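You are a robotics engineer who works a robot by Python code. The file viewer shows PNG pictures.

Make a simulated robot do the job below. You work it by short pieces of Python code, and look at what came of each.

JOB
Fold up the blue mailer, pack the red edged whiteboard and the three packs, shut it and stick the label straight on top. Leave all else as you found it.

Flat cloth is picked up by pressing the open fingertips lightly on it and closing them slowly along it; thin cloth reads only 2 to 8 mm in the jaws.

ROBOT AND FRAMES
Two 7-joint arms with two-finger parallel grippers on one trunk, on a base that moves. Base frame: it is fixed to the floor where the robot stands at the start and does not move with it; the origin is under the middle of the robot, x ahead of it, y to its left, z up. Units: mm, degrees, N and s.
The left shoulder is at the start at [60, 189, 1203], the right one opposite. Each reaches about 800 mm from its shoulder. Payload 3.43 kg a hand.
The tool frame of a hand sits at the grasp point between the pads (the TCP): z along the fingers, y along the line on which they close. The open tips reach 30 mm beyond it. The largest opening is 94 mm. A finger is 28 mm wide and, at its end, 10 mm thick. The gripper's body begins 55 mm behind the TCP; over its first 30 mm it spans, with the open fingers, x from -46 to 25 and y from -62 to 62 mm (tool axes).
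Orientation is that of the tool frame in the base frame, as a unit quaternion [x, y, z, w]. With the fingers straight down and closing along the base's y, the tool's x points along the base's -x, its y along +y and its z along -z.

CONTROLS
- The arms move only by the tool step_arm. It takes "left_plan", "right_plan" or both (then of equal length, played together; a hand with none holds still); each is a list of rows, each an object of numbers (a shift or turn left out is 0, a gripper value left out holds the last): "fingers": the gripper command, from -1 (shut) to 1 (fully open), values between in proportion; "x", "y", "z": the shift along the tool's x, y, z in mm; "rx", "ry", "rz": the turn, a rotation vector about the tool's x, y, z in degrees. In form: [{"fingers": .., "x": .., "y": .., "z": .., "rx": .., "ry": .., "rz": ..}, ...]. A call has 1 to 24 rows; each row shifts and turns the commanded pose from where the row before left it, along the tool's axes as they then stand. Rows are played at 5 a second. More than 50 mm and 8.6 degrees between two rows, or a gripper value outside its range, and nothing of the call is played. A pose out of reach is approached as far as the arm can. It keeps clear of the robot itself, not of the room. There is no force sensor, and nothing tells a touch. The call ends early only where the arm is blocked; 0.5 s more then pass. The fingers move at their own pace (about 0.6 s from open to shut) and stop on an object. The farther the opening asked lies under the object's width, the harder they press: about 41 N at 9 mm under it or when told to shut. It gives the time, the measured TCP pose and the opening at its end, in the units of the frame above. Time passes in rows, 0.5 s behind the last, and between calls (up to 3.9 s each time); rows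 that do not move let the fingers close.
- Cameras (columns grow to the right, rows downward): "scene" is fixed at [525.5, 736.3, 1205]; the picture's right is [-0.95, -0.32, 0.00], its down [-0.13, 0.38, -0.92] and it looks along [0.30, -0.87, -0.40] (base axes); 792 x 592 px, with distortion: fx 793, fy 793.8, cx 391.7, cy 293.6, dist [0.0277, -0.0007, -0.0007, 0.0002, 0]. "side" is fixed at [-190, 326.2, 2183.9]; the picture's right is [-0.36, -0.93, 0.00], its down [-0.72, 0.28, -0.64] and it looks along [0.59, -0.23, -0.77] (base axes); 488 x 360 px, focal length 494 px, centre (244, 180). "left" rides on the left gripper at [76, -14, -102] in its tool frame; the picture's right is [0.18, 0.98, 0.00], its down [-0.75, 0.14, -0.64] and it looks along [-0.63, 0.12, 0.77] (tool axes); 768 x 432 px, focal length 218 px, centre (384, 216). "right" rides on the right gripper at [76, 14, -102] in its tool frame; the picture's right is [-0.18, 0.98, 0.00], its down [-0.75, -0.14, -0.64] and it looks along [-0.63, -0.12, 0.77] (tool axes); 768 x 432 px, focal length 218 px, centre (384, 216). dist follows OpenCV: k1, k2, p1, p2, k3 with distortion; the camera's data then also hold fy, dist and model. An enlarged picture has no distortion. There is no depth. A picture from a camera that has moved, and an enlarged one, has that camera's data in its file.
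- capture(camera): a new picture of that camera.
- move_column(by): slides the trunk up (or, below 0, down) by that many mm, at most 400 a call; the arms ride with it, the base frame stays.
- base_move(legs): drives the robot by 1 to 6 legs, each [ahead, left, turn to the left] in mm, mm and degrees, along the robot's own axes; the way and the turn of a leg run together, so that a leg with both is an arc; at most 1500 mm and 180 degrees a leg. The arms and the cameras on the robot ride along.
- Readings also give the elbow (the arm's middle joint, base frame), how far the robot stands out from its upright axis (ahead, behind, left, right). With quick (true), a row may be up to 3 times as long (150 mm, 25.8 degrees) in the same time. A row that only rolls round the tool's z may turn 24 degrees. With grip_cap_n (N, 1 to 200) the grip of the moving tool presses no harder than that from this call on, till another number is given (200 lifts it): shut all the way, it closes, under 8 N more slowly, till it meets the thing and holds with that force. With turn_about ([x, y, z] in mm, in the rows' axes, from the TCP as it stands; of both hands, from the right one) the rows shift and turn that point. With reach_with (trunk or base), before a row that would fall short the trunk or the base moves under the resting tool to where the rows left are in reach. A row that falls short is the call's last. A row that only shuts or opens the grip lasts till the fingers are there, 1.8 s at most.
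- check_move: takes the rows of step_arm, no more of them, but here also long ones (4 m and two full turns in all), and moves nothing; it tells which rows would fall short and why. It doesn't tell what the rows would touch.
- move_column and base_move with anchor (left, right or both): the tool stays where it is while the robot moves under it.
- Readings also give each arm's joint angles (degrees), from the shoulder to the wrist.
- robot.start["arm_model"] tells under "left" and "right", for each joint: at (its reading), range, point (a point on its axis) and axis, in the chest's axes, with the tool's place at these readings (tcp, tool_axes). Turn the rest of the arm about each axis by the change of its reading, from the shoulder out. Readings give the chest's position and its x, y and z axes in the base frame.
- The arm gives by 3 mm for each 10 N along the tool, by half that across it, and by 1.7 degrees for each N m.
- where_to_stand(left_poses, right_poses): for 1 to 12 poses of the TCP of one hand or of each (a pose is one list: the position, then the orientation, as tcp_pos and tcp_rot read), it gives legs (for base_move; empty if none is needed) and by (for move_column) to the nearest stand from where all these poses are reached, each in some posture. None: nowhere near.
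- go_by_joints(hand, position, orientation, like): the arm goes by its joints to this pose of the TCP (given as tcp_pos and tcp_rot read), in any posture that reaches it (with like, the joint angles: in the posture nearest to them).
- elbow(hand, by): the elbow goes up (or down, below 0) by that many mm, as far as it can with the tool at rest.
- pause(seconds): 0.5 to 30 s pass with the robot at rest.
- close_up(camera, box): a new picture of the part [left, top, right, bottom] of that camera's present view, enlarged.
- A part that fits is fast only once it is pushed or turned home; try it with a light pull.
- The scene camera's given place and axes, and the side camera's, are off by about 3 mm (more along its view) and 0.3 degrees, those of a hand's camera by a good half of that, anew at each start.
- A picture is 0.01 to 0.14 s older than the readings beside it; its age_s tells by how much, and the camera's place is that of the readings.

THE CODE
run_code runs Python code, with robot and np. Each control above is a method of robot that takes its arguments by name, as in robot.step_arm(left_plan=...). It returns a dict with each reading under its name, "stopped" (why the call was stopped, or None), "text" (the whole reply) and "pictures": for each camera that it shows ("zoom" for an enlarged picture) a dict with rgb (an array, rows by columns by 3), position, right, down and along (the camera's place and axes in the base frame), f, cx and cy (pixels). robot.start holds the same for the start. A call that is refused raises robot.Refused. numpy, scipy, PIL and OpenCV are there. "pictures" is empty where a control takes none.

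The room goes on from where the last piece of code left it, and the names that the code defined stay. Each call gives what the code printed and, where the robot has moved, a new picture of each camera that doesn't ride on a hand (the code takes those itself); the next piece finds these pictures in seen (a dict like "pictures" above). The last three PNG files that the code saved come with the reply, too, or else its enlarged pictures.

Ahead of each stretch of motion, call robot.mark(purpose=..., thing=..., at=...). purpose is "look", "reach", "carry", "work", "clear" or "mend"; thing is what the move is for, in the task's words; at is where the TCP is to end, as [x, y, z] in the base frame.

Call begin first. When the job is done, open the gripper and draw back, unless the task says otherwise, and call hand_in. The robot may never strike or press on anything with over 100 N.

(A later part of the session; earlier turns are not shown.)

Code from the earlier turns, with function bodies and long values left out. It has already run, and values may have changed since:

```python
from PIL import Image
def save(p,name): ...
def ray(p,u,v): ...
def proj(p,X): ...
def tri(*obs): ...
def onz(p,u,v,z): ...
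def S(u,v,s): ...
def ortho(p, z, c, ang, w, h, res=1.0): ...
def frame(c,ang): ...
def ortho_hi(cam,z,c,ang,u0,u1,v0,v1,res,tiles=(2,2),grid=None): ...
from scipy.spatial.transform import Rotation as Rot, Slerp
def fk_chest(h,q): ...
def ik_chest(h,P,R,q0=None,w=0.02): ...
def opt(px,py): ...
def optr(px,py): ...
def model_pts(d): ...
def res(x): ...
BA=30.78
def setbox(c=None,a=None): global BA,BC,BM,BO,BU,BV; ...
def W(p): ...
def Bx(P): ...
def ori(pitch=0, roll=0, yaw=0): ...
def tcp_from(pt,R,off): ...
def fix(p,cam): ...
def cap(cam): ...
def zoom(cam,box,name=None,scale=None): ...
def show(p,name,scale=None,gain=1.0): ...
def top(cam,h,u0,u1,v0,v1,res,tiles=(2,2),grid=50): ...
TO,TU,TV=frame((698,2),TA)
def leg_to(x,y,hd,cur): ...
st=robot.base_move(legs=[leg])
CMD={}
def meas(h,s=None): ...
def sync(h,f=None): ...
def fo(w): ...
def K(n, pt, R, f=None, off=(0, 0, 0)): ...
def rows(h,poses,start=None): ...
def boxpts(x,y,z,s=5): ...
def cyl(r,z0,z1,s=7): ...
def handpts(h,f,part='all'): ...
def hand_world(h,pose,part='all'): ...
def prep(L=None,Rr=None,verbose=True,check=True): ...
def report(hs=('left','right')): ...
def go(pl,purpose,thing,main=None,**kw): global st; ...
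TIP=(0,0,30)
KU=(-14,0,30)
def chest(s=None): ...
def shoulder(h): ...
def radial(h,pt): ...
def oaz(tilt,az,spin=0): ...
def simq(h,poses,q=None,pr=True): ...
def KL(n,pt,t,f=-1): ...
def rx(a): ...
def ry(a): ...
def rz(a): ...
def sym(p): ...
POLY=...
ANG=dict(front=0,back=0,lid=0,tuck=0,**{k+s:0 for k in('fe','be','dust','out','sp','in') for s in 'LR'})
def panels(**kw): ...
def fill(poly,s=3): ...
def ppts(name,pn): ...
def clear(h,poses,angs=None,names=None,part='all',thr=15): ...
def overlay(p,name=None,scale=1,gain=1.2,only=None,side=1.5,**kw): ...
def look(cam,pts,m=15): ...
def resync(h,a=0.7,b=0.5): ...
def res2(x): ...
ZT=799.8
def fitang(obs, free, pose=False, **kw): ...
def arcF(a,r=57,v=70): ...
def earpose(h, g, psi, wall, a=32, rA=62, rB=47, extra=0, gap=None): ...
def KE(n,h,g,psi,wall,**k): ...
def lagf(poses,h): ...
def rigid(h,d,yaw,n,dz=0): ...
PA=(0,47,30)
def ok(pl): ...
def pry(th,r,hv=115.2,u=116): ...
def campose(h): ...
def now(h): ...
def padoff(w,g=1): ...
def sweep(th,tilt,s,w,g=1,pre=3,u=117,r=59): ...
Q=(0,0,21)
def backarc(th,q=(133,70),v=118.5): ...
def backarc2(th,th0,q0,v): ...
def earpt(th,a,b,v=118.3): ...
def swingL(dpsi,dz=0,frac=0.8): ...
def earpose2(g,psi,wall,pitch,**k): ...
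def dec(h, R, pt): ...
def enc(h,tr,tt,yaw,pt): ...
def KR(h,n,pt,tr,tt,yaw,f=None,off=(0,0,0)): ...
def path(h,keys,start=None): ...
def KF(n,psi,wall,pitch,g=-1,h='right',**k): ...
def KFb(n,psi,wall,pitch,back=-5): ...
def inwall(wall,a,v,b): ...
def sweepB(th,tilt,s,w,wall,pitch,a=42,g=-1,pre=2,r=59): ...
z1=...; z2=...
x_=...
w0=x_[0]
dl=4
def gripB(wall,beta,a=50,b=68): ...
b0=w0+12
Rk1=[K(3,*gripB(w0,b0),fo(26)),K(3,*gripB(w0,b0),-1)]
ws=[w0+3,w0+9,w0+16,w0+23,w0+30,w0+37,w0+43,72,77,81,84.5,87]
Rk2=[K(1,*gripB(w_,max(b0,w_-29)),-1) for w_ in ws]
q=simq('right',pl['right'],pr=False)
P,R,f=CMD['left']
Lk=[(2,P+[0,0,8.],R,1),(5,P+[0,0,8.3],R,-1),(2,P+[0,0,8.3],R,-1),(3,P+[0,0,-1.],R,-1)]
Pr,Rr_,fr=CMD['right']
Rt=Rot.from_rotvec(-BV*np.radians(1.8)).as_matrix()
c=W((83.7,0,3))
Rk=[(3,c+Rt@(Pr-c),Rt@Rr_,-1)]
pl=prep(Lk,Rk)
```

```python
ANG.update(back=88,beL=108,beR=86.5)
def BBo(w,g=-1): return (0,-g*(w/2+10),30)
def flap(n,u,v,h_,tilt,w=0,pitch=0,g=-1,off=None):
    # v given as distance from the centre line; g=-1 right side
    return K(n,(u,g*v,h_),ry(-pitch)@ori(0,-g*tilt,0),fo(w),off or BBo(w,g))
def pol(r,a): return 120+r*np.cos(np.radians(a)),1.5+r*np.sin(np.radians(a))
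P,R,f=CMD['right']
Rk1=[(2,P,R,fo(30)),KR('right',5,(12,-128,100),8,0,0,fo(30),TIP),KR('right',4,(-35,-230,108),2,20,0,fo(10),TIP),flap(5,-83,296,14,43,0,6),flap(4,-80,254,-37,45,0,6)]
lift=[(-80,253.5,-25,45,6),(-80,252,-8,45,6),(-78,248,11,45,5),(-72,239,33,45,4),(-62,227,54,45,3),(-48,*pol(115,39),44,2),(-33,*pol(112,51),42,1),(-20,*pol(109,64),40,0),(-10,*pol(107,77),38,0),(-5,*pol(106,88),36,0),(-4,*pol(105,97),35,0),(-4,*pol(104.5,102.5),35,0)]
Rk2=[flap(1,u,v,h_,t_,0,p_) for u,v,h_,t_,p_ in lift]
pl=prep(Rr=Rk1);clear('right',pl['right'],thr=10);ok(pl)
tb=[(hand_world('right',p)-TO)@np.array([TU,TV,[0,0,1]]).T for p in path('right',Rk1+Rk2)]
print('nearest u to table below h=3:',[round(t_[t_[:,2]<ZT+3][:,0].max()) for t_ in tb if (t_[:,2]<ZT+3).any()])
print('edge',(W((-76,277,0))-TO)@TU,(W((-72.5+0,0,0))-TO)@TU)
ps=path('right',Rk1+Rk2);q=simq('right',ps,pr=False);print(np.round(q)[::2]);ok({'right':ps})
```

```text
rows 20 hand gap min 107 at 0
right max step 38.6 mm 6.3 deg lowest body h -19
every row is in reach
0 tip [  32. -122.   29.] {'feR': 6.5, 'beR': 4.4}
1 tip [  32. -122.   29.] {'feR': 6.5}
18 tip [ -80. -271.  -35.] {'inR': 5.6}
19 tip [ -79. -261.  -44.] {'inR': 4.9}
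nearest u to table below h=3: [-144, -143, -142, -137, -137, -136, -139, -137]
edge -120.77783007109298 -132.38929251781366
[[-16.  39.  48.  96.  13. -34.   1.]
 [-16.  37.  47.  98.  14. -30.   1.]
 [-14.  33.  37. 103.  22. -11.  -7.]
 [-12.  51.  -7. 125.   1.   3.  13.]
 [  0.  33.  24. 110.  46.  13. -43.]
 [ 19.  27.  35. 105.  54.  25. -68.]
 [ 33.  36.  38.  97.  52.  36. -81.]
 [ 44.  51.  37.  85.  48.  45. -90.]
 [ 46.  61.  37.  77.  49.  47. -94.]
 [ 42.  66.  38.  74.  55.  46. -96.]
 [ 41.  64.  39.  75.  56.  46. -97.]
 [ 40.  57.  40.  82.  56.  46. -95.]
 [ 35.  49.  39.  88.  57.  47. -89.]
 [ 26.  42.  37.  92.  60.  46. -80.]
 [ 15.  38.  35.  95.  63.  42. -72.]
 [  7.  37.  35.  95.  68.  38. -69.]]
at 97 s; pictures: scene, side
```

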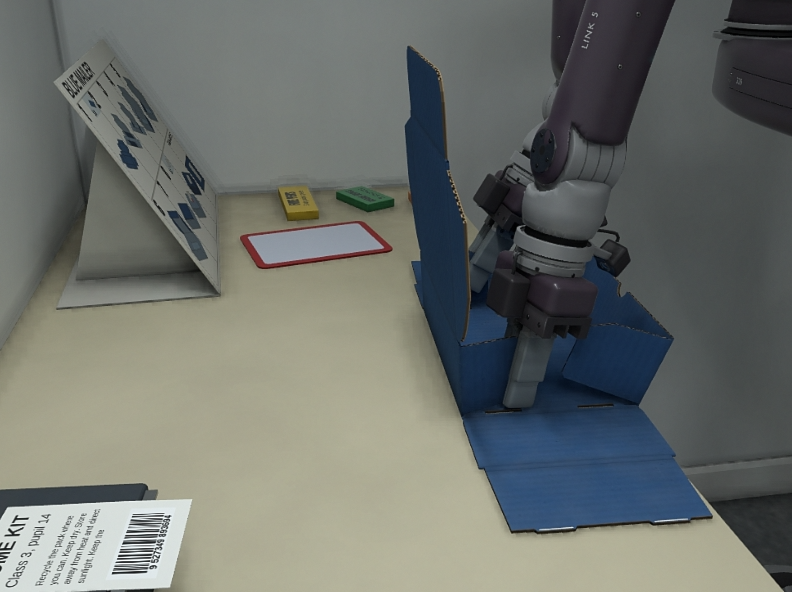

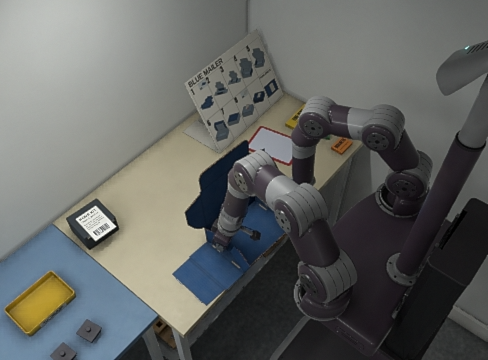

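```python
pl=prep(Rr=Rk1,verbose=False)
if ok(pl):
    go(pl,'reach','blue mailer (right side wall)')
    z1=look('right',[(-100,-300,-40),(-40,-300,10),(-100,-200,0),(0,-200,0)],15);overlay(z1,'z1.png',1.3,only=['inR','outR'])
    show(cap('right'),'z2.png')
    z3=look('side',[(-140,-100,0),(100,-100,0),(-140,-400,100),(100,-400,100)],8);overlay(z3,'z3.png',2,only=['inR','outR'])
```

```text
left box [ 28.2 100.2  34.6] meas-cmd [-0.1 -0.5  8. ] [ 0.9  0.1 -1.2] grip 6.5 q [-14.  42.  45.  79. -67.   7.  94.]
right box [ -82.1 -284.3  -22.7] meas-cmd [-0.6 -2.1  0.2] [-0.1 -0.2  0.3] grip 0.2 q [  42.   76.   18.   89.   59.   44. -103.]
at 102 s; pictures: scene, side, z1.png, z2.png, z3.png
```

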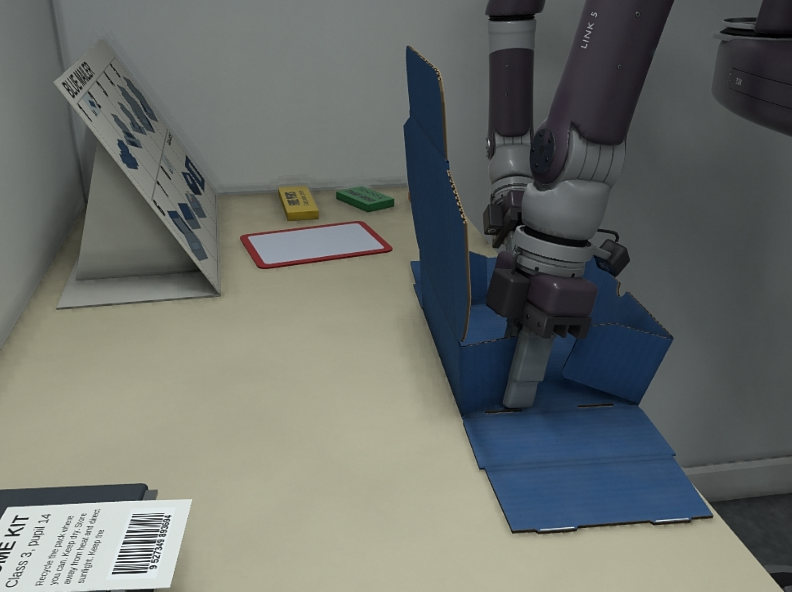

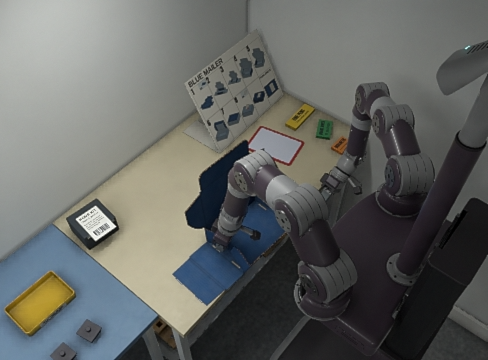

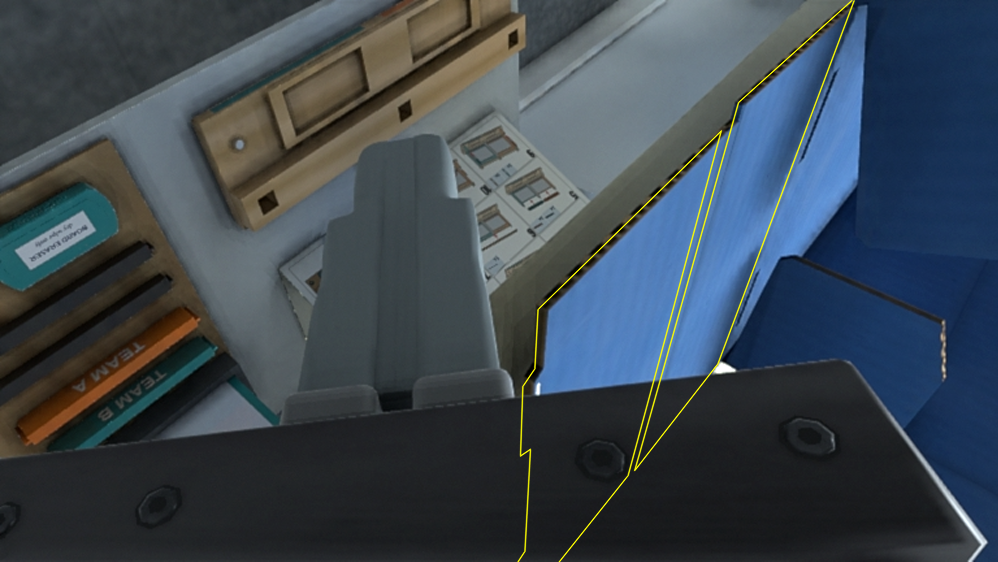

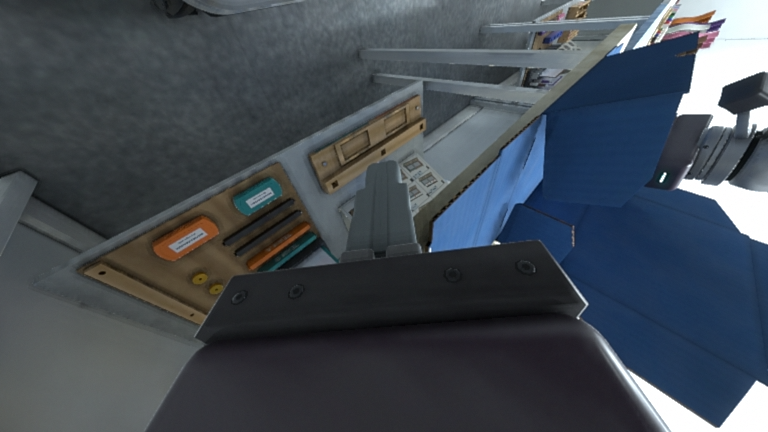

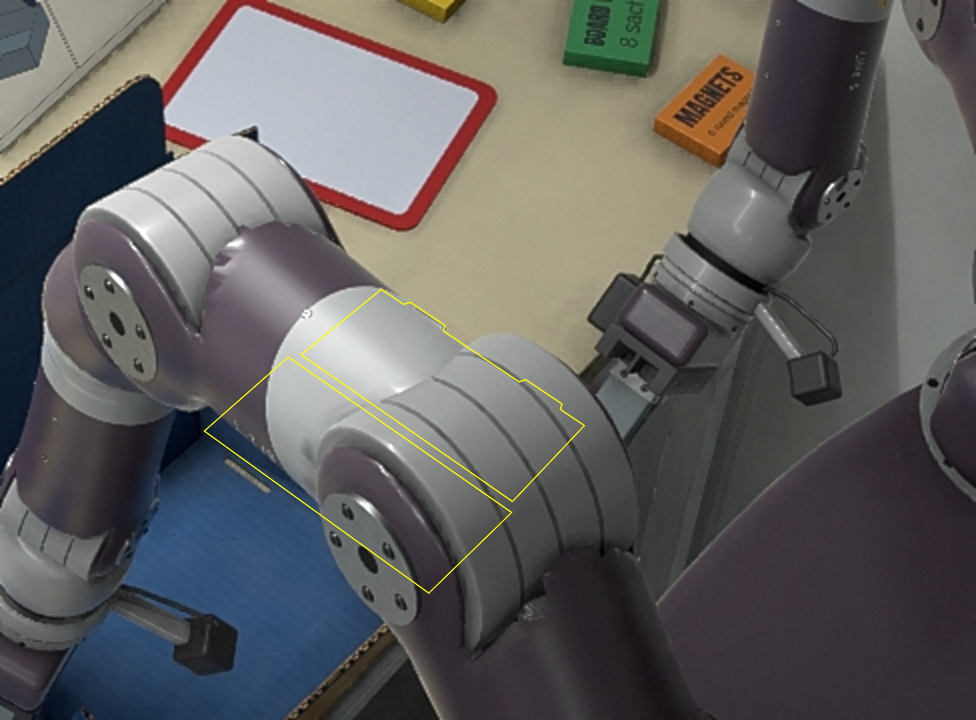

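```python
pl=prep(Rr=Rk2)
if ok(pl):
    go(pl,'work','blue mailer (right side wall)')
    z1=look('right',[(-110,-140,0),(90,-140,0),(-110,-40,140),(90,-40,140),(-110,-140,100)],15);overlay(z1,'z1.png',1.3,only=['inR','outR','spR','feR','front'],outR=90,spR=22,inR=22,feR=90)
    z3=look('scene',[(-140,-130,0),(100,-130,0),(-140,-130,170),(100,-130,170)],8);overlay(z3,'z3.png',1.3,only=['inR','outR','spR'],outR=90,spR=22,inR=22)
    show(cap('left'),'z2.png')
```

```text
rows 12 hand gap min 139 at 11
right max step 30.6 mm 2.2 deg lowest body h -7
every row is in reach
left box [ 28.7 100.4  34.8] meas-cmd [ 0.4 -0.3  8.2] [ 0.2 -0.   0.6] grip 6.5 q [-14.  43.  45.  80. -66.   6.  95.]
right box [  -6.  -126.   123.3] meas-cmd [-2.  -3.2  0.9] [-0.1 -0.1  0.2] grip 0.2 q [  6.  46.  17. 108.  74.  36. -75.]
at 105 s; pictures: scene, side, z1.png, z3.png, z2.png
```

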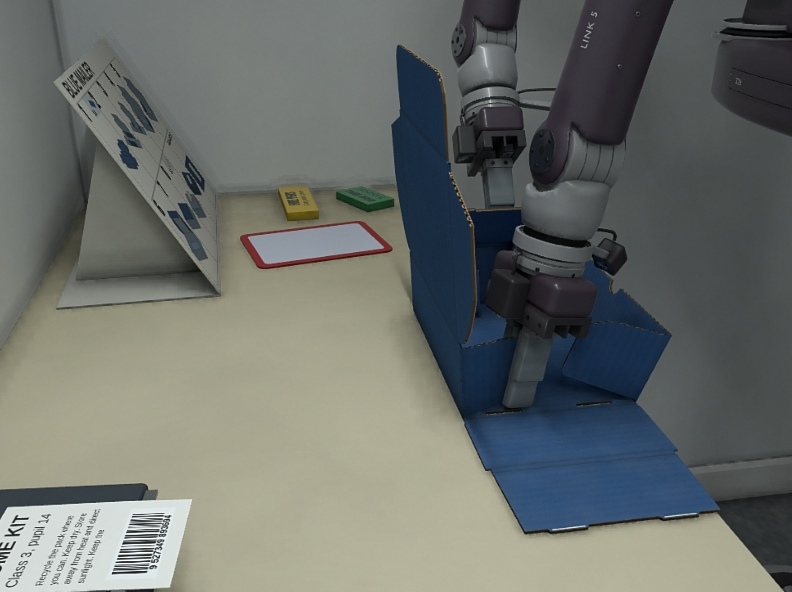

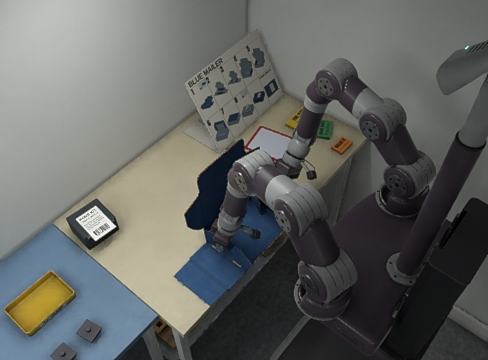

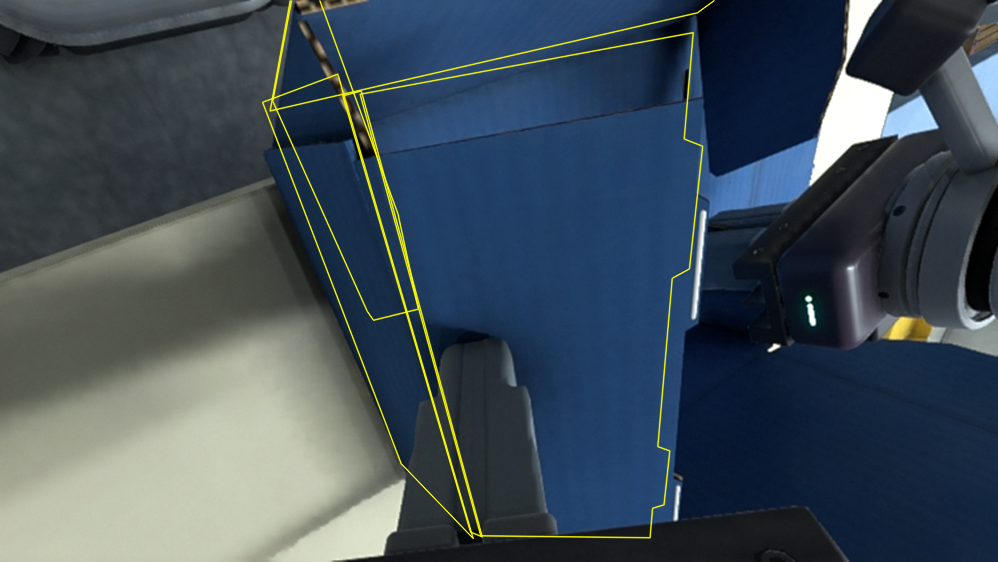

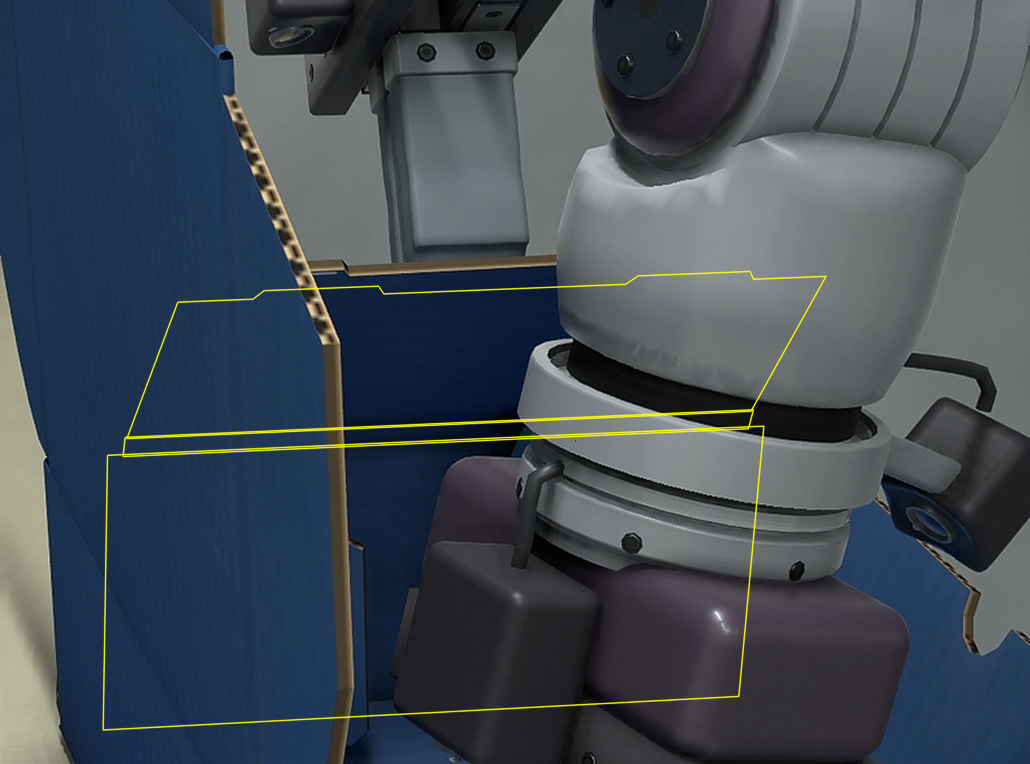

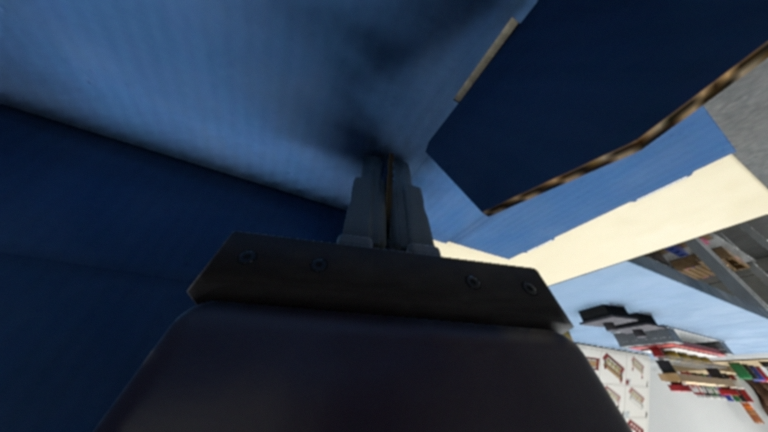

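```python
show(top('scene',3,-120,180,0,300,0.4,(2,2)),'z1.png',gain=1.4)
z4=look('right',[(-115,-135,0),(-115,-135,90),(-20,-100,90),(-115,-80,90)],10);show(z4,'z2.png',1.5,gain=1.7)
z5=look('right',[(-90,-130,80),(-90,-40,140),(90,-40,140),(0,-130,80)],10);show(z5,'z3.png',1.5,gain=1.7)
```

```text
at 105 s; pictures: z1.png, z2.png, z3.png
```

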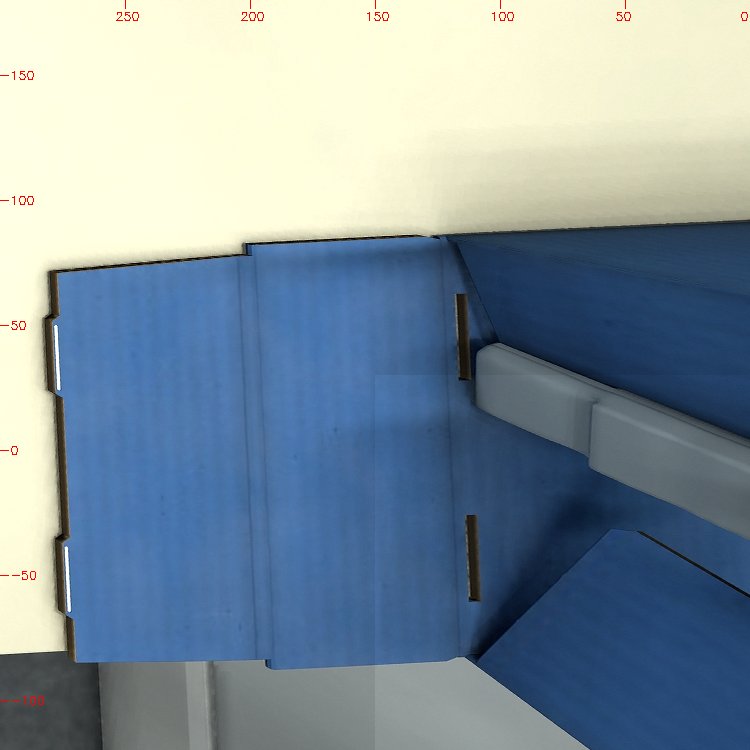

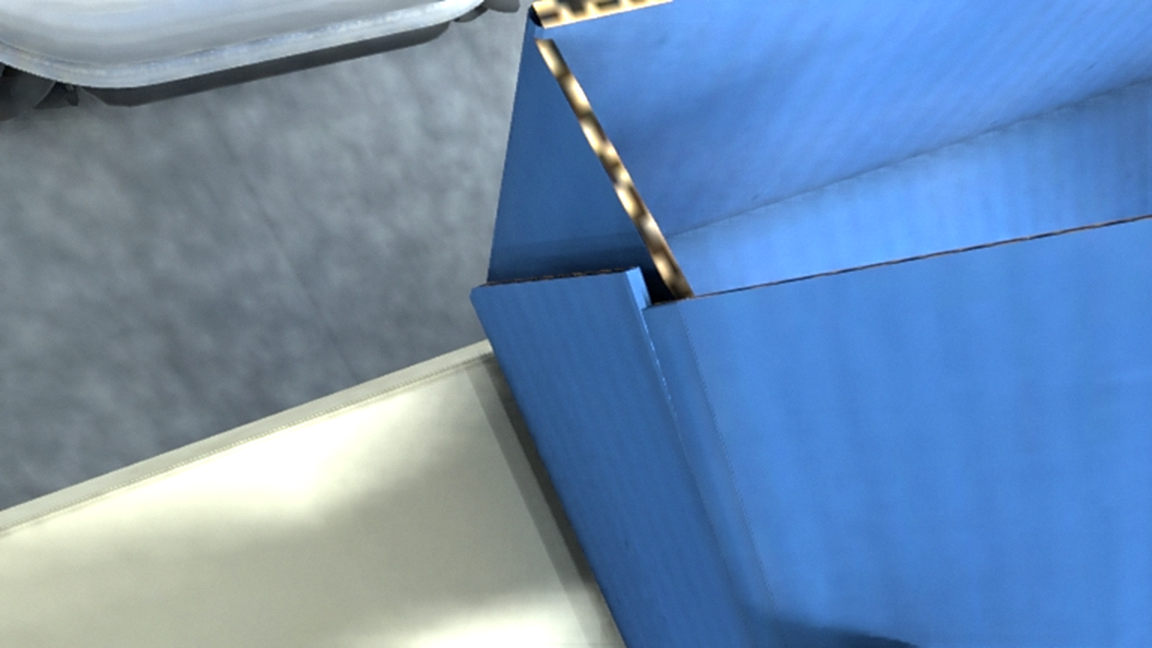

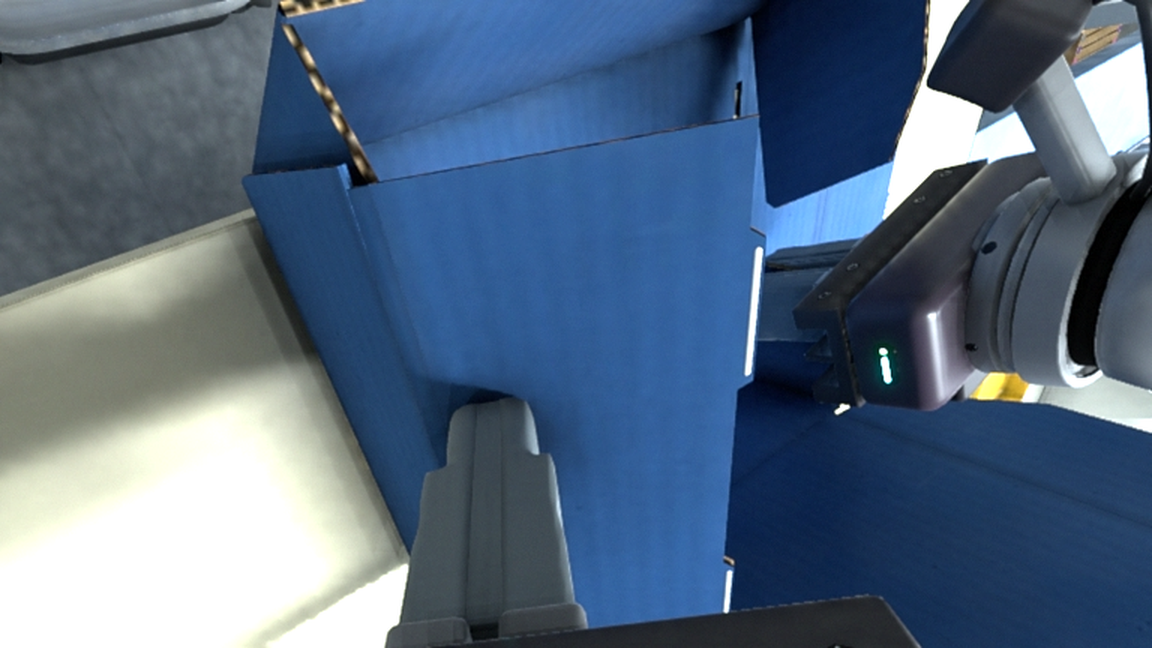

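```python
setbox(W((6.0,-1.1,0))[:2],BA+2.65)
x_=fitang([(z4,S(472,291,1.5),'outR',(-85,0,-1.5)),(z4,S(625,270,1.5),'outR',(-85,76,-1.5)),(z4,S(680,302,1.5),'inR',(-80.5,0,-1.5)),(z5,S(758,116,1.5),'inR',(-77.7,72.5,-1.5)),(z4,S(537,28,1.5),'front',(74.7,-117.2,1.5)),(z3,S(345,268,1.3),'inR',(30,74,0))],['outR','spR','inR','front'],outR=90,spR=20,inR=20)
P,R=meas('right');print(Bx(P+R@np.array(BBo(0))),Bx(CMD['right'][0]+CMD['right'][1]@np.array(BBo(0))))
overlay(z4,'z2.png',1.5,gain=1.7,only=['outR','spR','inR','feR','front'],side=-1.5,outR=x_[0],spR=x_[1],inR=x_[2],front=x_[3],feR=93)
```

```text
{'outR': np.float64(94.0), 'spR': np.float64(20.7), 'inR': np.float64(13.3), 'front': np.float64(70.2)} res mm [-3.8 -2.3  0.2 -2.  -0.  -1.8 -2.2 -1.1 -2.1  1.  -0.6 -0.2]
[-16.64236007 -98.83460453 104.40608835] [-14.44088177 -95.7167492  103.52293274]
at 105 s; pictures: z2.png
```

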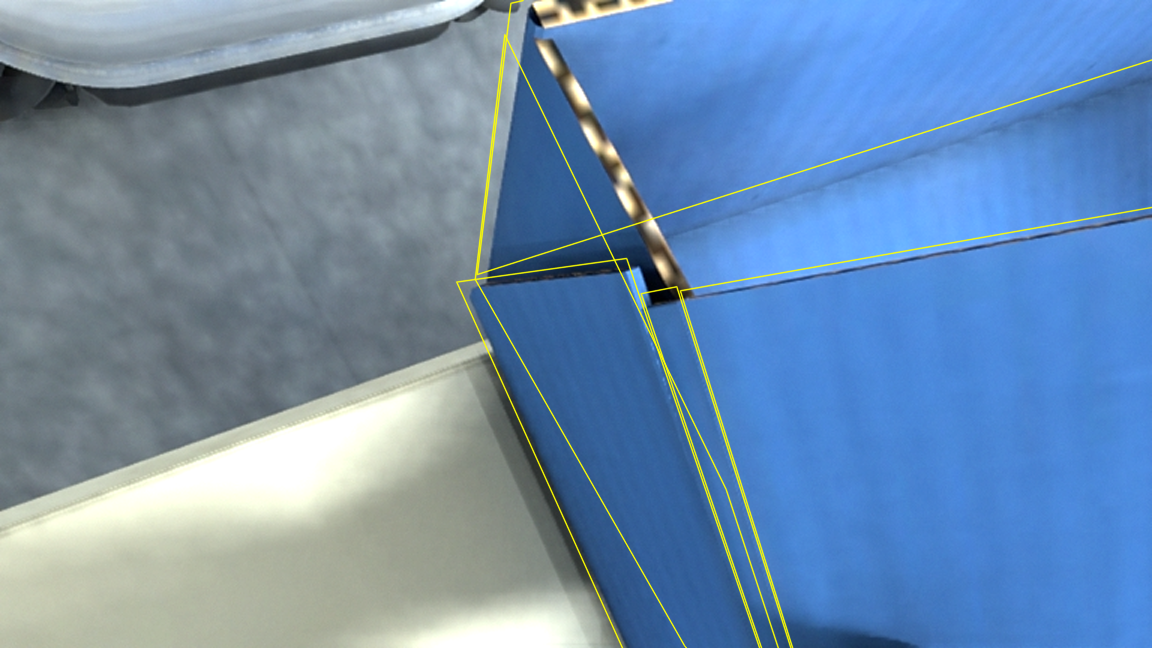

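```python
setbox(W((1.0,1.2,0))[:2]);ANG.update(outR=91,spR=20,inR=15,feR=96,front=70.2)
def inner_pt(Th,x,off=1.4):
    s1=np.radians(90+(Th-90)/2);T=np.radians(Th)
    return np.array([120,77.5])+6.5*np.array([np.cos(s1),np.sin(s1)])+x*np.array([np.cos(T),np.sin(T)])+off*np.array([np.sin(T),-np.cos(T)])
def rollkey(n,Th,t_,x,u,margin,g=-1,w=None,bias=0,dh=0,pitch=0):
    tt=np.radians(t_)
    if Th<180-t_: p=inner_pt(Th,x+10,0)+10*np.array([np.cos(tt),-np.sin(tt)])
    else: p=inner_pt(Th,x)
    p=p+[-bias,dh]
    if w is None: w=(121.4+margin-p[0])/np.cos(tt)
    return K(n,(u,g*p[0],p[1]),ry(-pitch)@ori(0,-g*t_,0),fo(w),(0,-g*w/2,30))
seqS=[(3,128,35,17,-14,0,40),(1,138,34,18,-13,0,40),(1,150,32,20,-12,0,40),(1,162,30,23,-11,5,None),(1,173,28,26,-10,2,None),(1,183,26,29,-9,0,None),(1,190,25,31,-8,0,None),(1,194,24,32,-8,0,None)]
Rk=[rollkey(n,Th,t_,x,u,m,w=w,bias=2) for n,Th,t_,x,u,m,w in seqS]
ps=path('right',Rk)
for p in ps:
    w=(p[2]+1)*47;print(round(w),Bx(p[0]+p[1]@np.array([0,w/2,30])).round(1),Bx(p[0]+p[1]@np.array([0,-w/2,30])).round(1))
pl=prep(Rr=lagf(ps,'right'))
```

```text
13 [ -15.2 -106.2   98.6] [ -15.6 -117.1   91. ]
27 [ -14.7 -108.9   98.6] [ -14.9 -130.7   83.3]
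40 [ -14.  -107.5   99.2] [ -14.  -140.2   76.2]
40 [ -13.  -102.8   96.6] [ -13.  -136.    74.2]
40 [-12.  -98.1  94.3] [ -12.  -132.1   73.1]
39 [-11.  -92.7  91.2] [ -11.  -126.4   71.8]
40 [-10.  -88.1  86.9] [ -10.  -123.4   68.1]
41 [ -9.  -84.3  81.9] [  -9.  -121.4   63.7]
43 [ -8.  -82.2  77.7] [  -8.  -121.4   59.4]
44 [ -8.  -81.5  75.1] [  -8.  -121.4   57.3]
rows 11 hand gap min 115 at 10
right max step 9.1 mm 2.0 deg lowest body h 126
every row is in reach
at 105 s; pictures: scene, side
```

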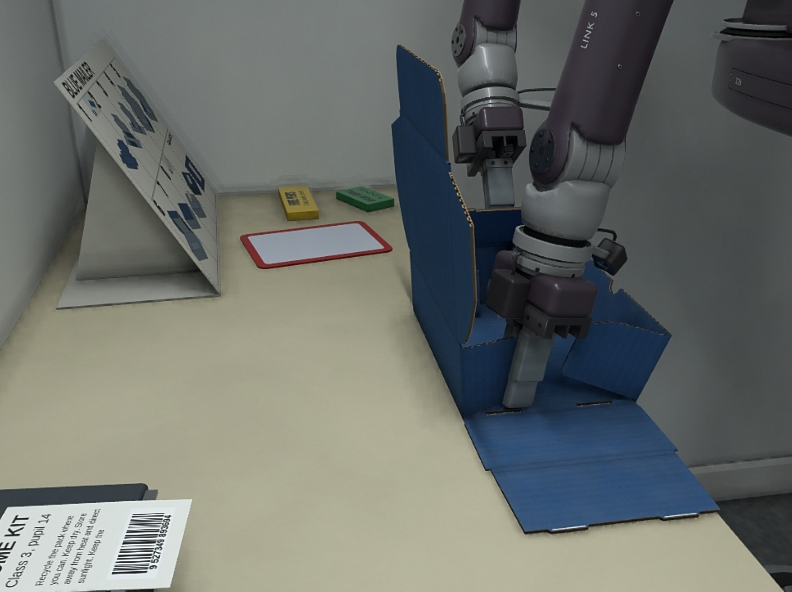

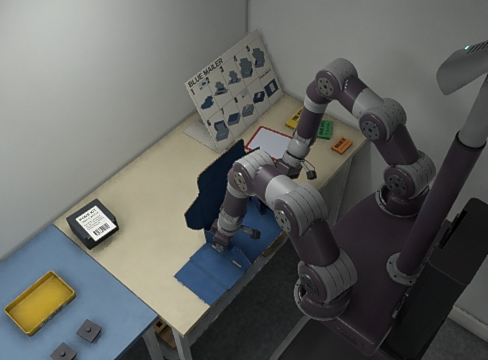

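```python
if ok(pl):
    go(pl,'work','blue mailer (right inner wall)')
    z4=look('right',[(-115,-135,0),(-115,-135,90),(-20,-40,90),(-115,-40,90),(0,-135,40)],10);overlay(z4,'z2.png',1.5,gain=1.7,only=['outR','spR','inR','feR','front'],side=-1.5,outR=90,spR=52,inR=52,front=80,feR=100)
    show(cap('right'),'z1.png',gain=1.3)
    z3=look('scene',[(-140,-130,0),(100,-130,0),(-140,130,0),(100,-130,170)],8);overlay(z3,'z3.png',1.3,only=['inR','outR','spR','front','feL'],outR=90,spR=52,inR=52,front=80)
```

```text
left box [26.3 98.9 34.5] meas-cmd [ 0.3 -0.6  7.9] [0.7 0.  0.3] grip 6.5 q [-14.  43.  45.  79. -66.   7.  95.]
right box [ -10.3 -116.3   99.8] meas-cmd [-2.3 -2.7  6.2] [ 1.2 -0.2  0.4] grip 43.9 q [ -0.  49.  15. 106.  69.  27. -67.]
at 108 s; pictures: scene, side, z2.png, z1.png, z3.png
```

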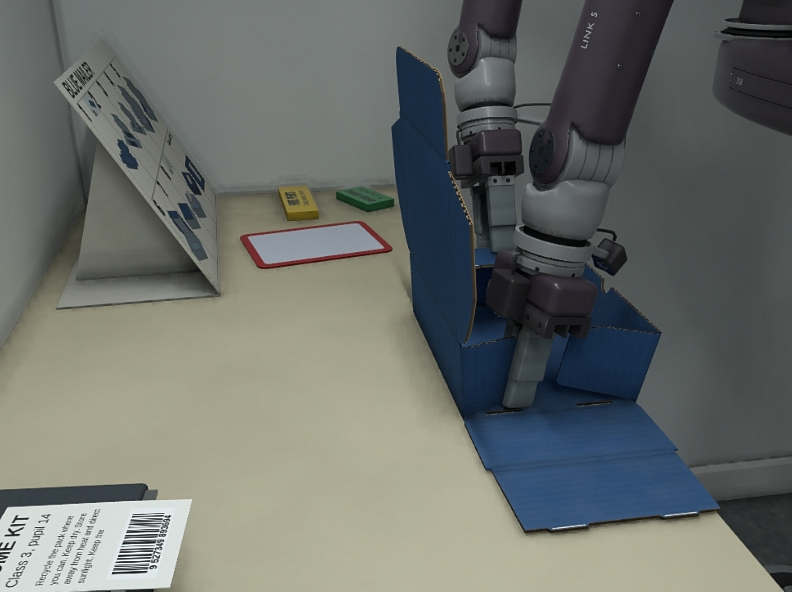

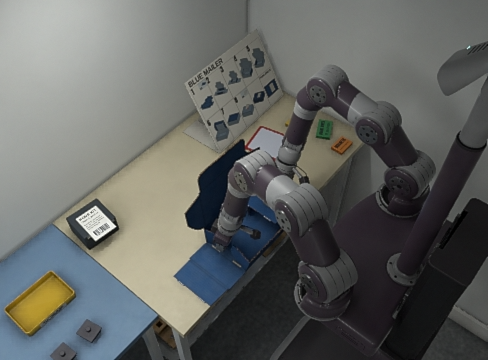

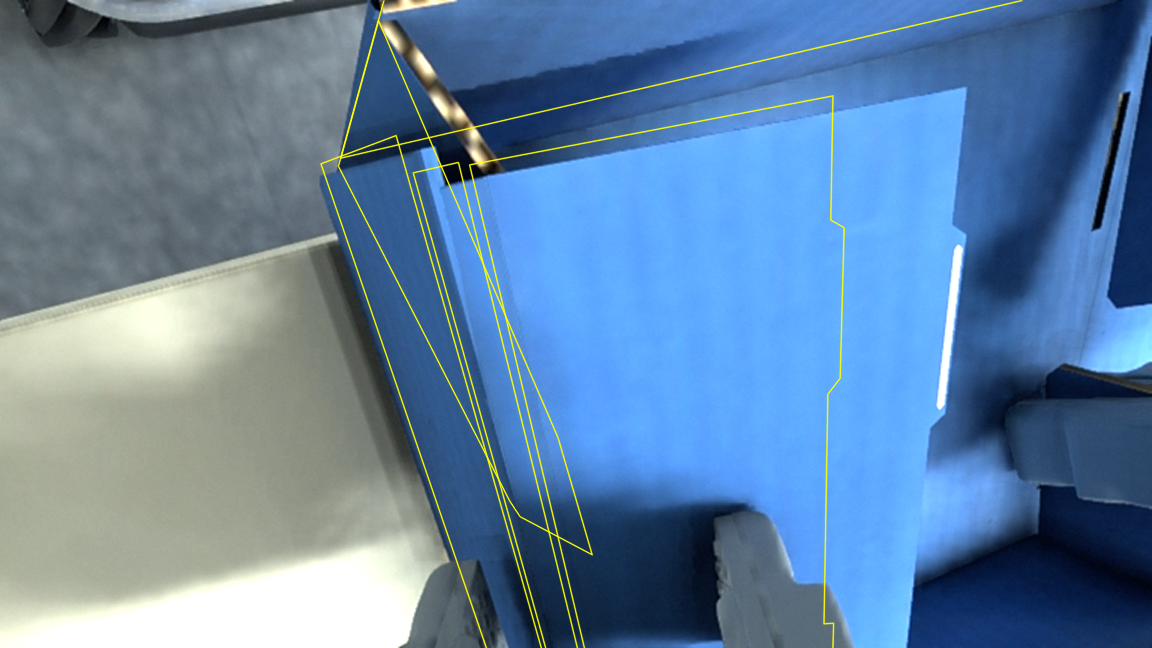

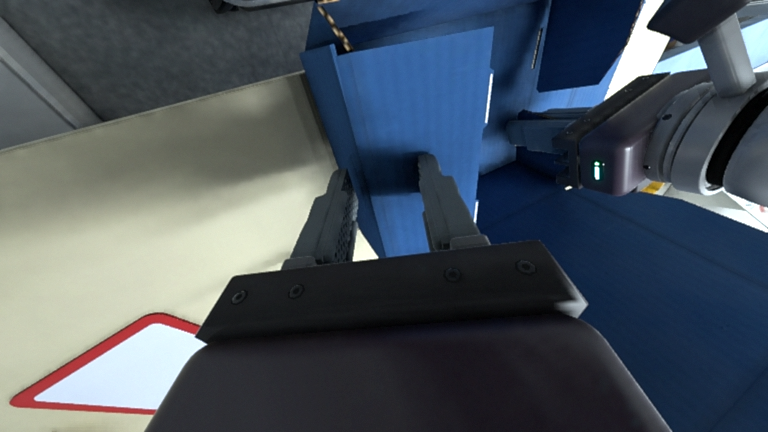

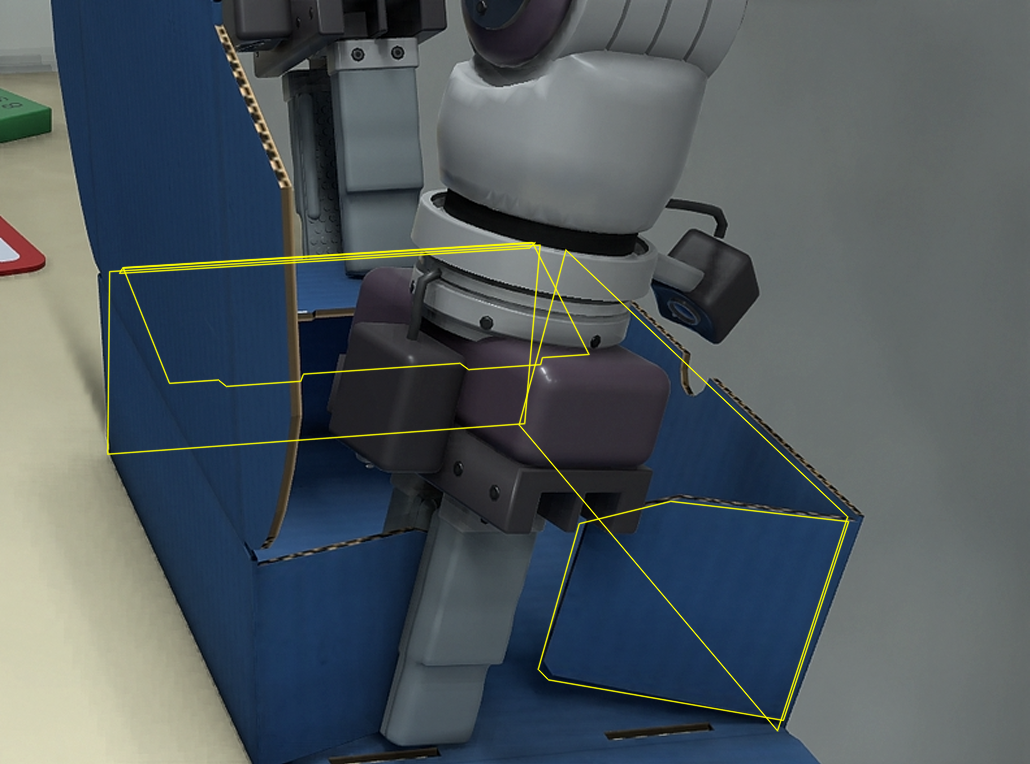

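```python
seqS=[(1,200,23,33,-7,-1),(1,207,21,35,-6,-1),(1,215,19,37,-5,-1),(1,223,17,39,-4,-1),(1,229,15,40,-4,-1),(1,232,14,41,-4,-1)]
Rk=[rollkey(n,Th,t_,x,u,m,bias=2) for n,Th,t_,x,u,m in seqS]
ps=path('right',Rk)
for p in ps:
    w=(p[2]+1)*47;print(round(w),Bx(p[0]+p[1]@np.array([0,w/2,30])).round(1),Bx(p[0]+p[1]@np.array([0,-w/2,30])).round(1))
pl=prep(Rr=lagf(ps,'right'))
if ok(pl):
    go(pl,'work','blue mailer (right inner wall)')
    z4=look('right',[(-115,-135,0),(-115,-135,90),(-20,-40,90),(-115,-40,90),(0,-135,40)],10);overlay(z4,'z2.png',1.5,gain=1.7,only=['outR','spR','inR','feR','front'],side=-1.5,outR=90,spR=70,inR=70,front=87,feR=94)
    show(cap('right'),'z1.png',gain=1.3)
    z3=look('scene',[(-140,-130,0),(100,-130,0),(-140,130,0),(100,-130,170)],8);overlay(z3,'z3.png',1.3,only=['inR','outR','spR','front','feL'],outR=90,spR=70,inR=70,front=87)
```

```text
43 [ -7.  -81.2  71.3] [  -7.  -120.4   54.6]
43 [ -6.  -80.6  66.3] [  -6.  -120.4   51. ]
42 [ -5.  -81.1  60.4] [  -5.  -120.4   46.9]
40 [ -4.  -82.6  54.5] [  -4.  -120.4   42.9]
37 [ -4.  -84.6  50.5] [  -4.  -120.4   40.9]
36 [ -4.  -85.5  48.2] [  -4.  -120.4   39.5]
rows 7 hand gap min 114 at 2
right max step 4.8 mm 2.0 deg lowest body h 115
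every row is in reach
STOPPED stopped in row 4 (right hand): the arm was blocked; the commanded pose is now the measured one time_s: 109.0
left_tcp_pos: [627.4, 79.8, 835.3]
left_tcp_rot: [-0.377, 0.92, 0.047, 0.092]
left_grip_width: 6.3
left_joint angles: [-13.9, 43.6, 42.8, 80.5, -64.9, 7.5, 94.1]
left_elbow: [507.9, 23.4, 1291.3]
right_tcp_pos: [700.2, -124.6, 904.0]
right_tcp_rot: [-0.249, 0.948, 0.191, -0.051]
right_grip_width: 41.6
right_joint angles: [-1.9, 48.2, 13.7, 106.6, 65.0, 25.2, -61.8]
right_elbow: [665.7, -237.4, 1351.9]
right joints allow a turn about the tool's z of: [230.0, -140.0]
trunk travel left (down, up): [-775.0, 215.0]
robot x, y, heading: [282.9, -240.4, 28.3]
stands out: [491.0, 265.0, 267.0, 261.0]
chest position: [283.1, -238.2, 1200.1]
chest axes: [[0.8796, 0.4756, -0.0003], [-0.4756, 0.8796, 0.0008], [0.0007, -0.0006, 1.0]]
stopped in row 4 (right hand): the arm was blocked; the commanded pose is now the measured one
left box [ 28.4 100.4  35.5] meas-cmd [2.4 1.  8.9] [0.9 0.4 0.7] grip 6.3 q [-14.  44.  43.  80. -65.   8.  94.]
right box [  -5.6 -113.8  104.2] meas-cmd [-1.6 -3.6 31.3] [8.8 0.2 0.8] grip 41.6 q [ -2.  48.  14. 107.  65.  25. -62.]
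at 109 s; pictures: scene, side, z2.png, z1.png, z3.png
```

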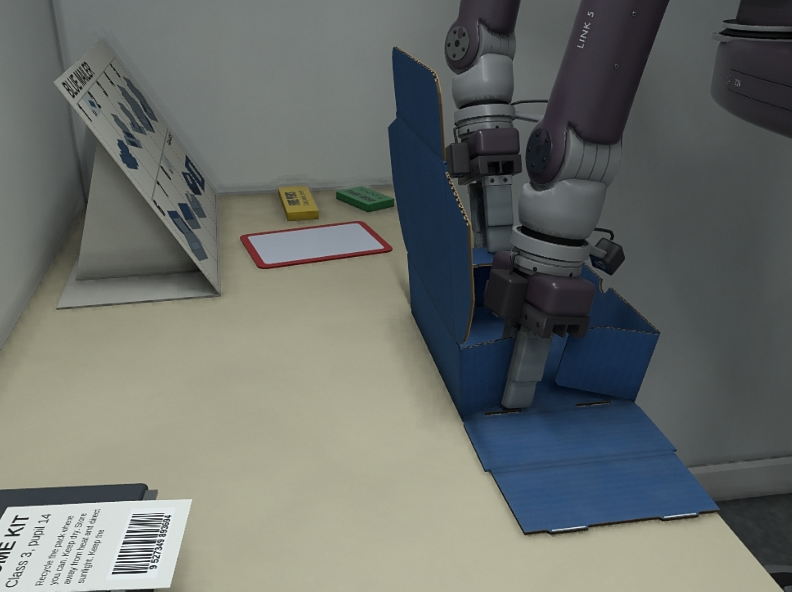

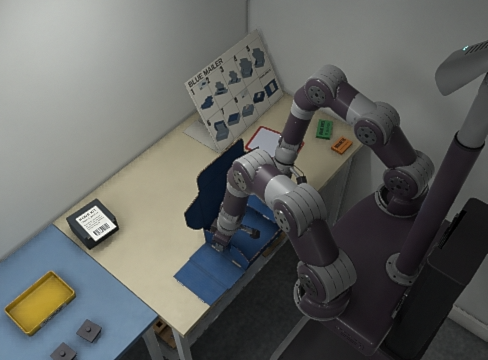

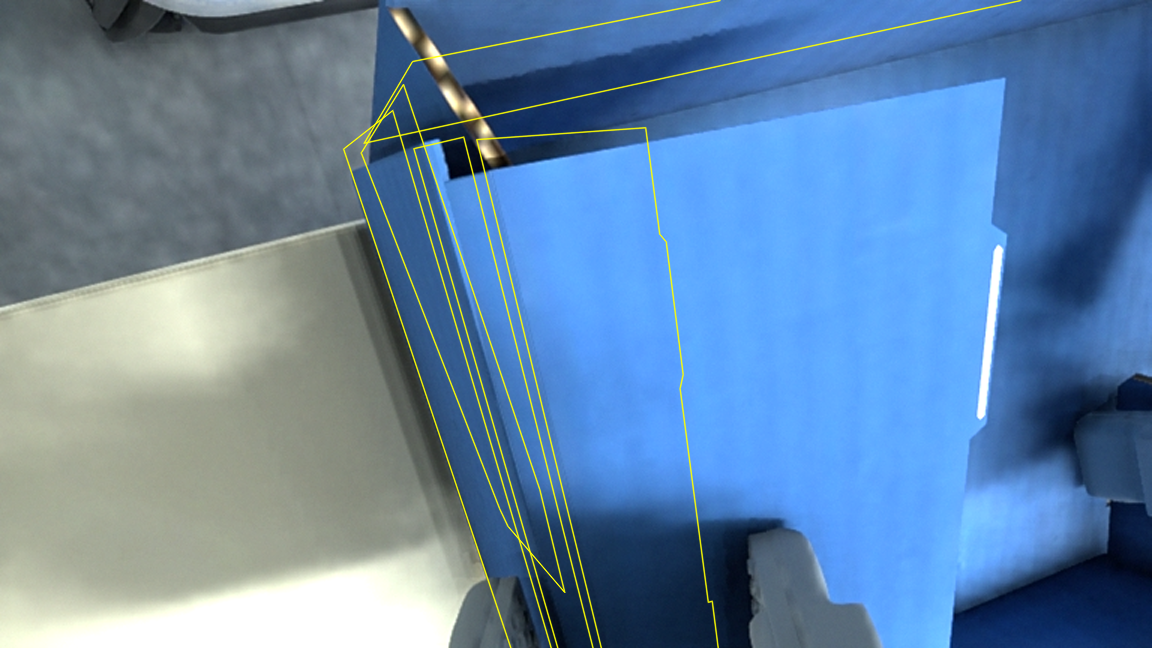

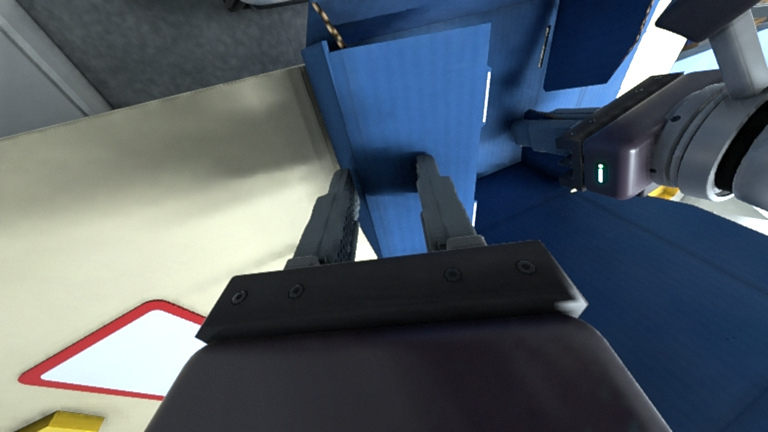

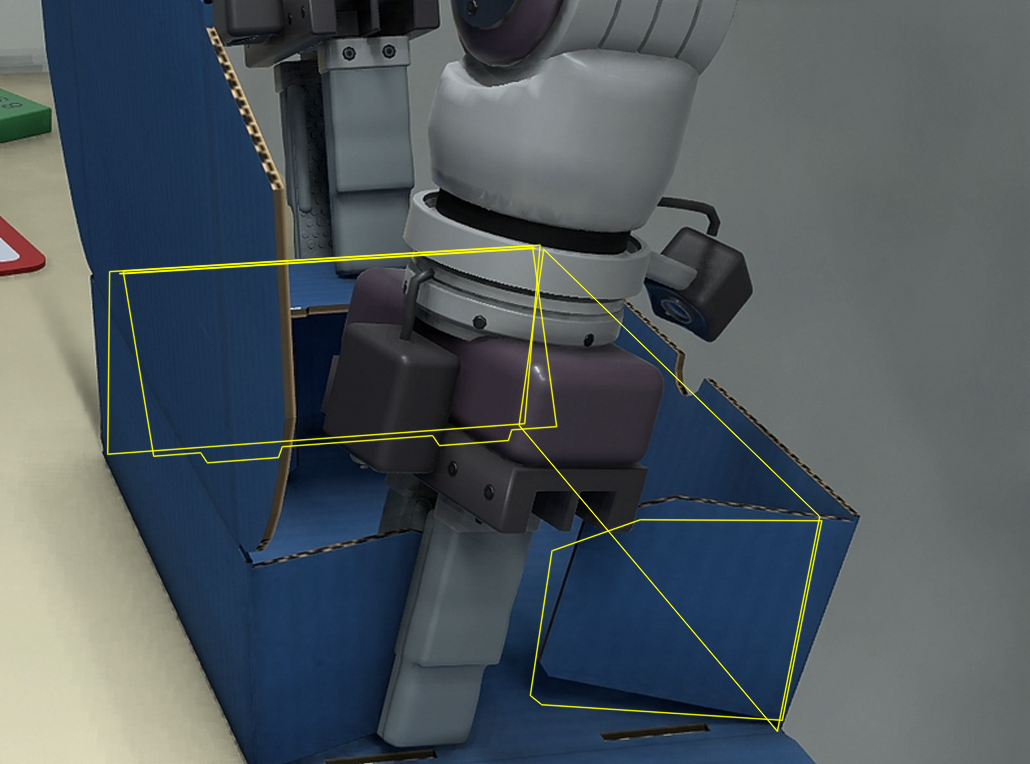

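```python
import inspect
print(TIP,Q,KU,PA); print(POLY)
p1=look('scene',[(-120,-160,0),(120,-160,180),(-120,200,0),(120,200,180),(-120,-160,180),(120,200,0)]);show(p1,'a.png',gain=1.2)
p2=look('side',[(-120,-160,0),(120,-160,180),(-120,200,0),(120,200,180),(-120,-160,180),(120,200,0)]);show(p2,'b.png',gain=1.2)
pr=cap('right');pl_=cap('left')
Image.fromarray(np.vstack([np.asarray(pr['rgb']),np.asarray(pl_['rgb'])]).astype('uint8')).resize((1152,1296)).save('c.png')
```

```text
(0, 0, 30) (0, 0, 21) (-14, 0, 30) (0, 47, 30)
{'base': [(-83.7, -120), (-83.7, 120), (83.7, 120), (83.7, -120)], 'wall': [(0, -117.2), (0, 117.2), (74.7, 117.2), (74.7, -117.2)], 'ear': [(3, 0), (3, 75), (6, 79), (56.7, 79), (69, 54), (72.5, 0)], 'lid': [(0, -109.5), (0, 109.5), (163.5, 109.5), (163.5, -109.5)], 'dust': [(2, 0), (5, 13), (10, 23), (18, 34), (33, 46), (71, 65), (133, 65), (156, 0)], 'tuck': [(0, 104), (50, 104), (60, 101), (66, 94), (69, 83), (69, -83), (66, -94), (60, -101), (50, -104), (0, -104)], 'outer': [(-85, 0), (-85, 76), (85, 76), (85, 0)], 'spine': [(-81, 0), (-81, 6.5), (81, 6.5), (81, 0)], 'inner': [(-80.5, 0), (-77.7, 72.5), (-60, 72.5), (-58, 76.5), (-31, 76.5), (-29, 72.5), (29, 72.5), (31, 76.5), (58, 76.5), (60, 72.5), (77.7, 72.5), (80.5, 0)]}
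at 109 s; pictures: a.png, b.png, c.png
```

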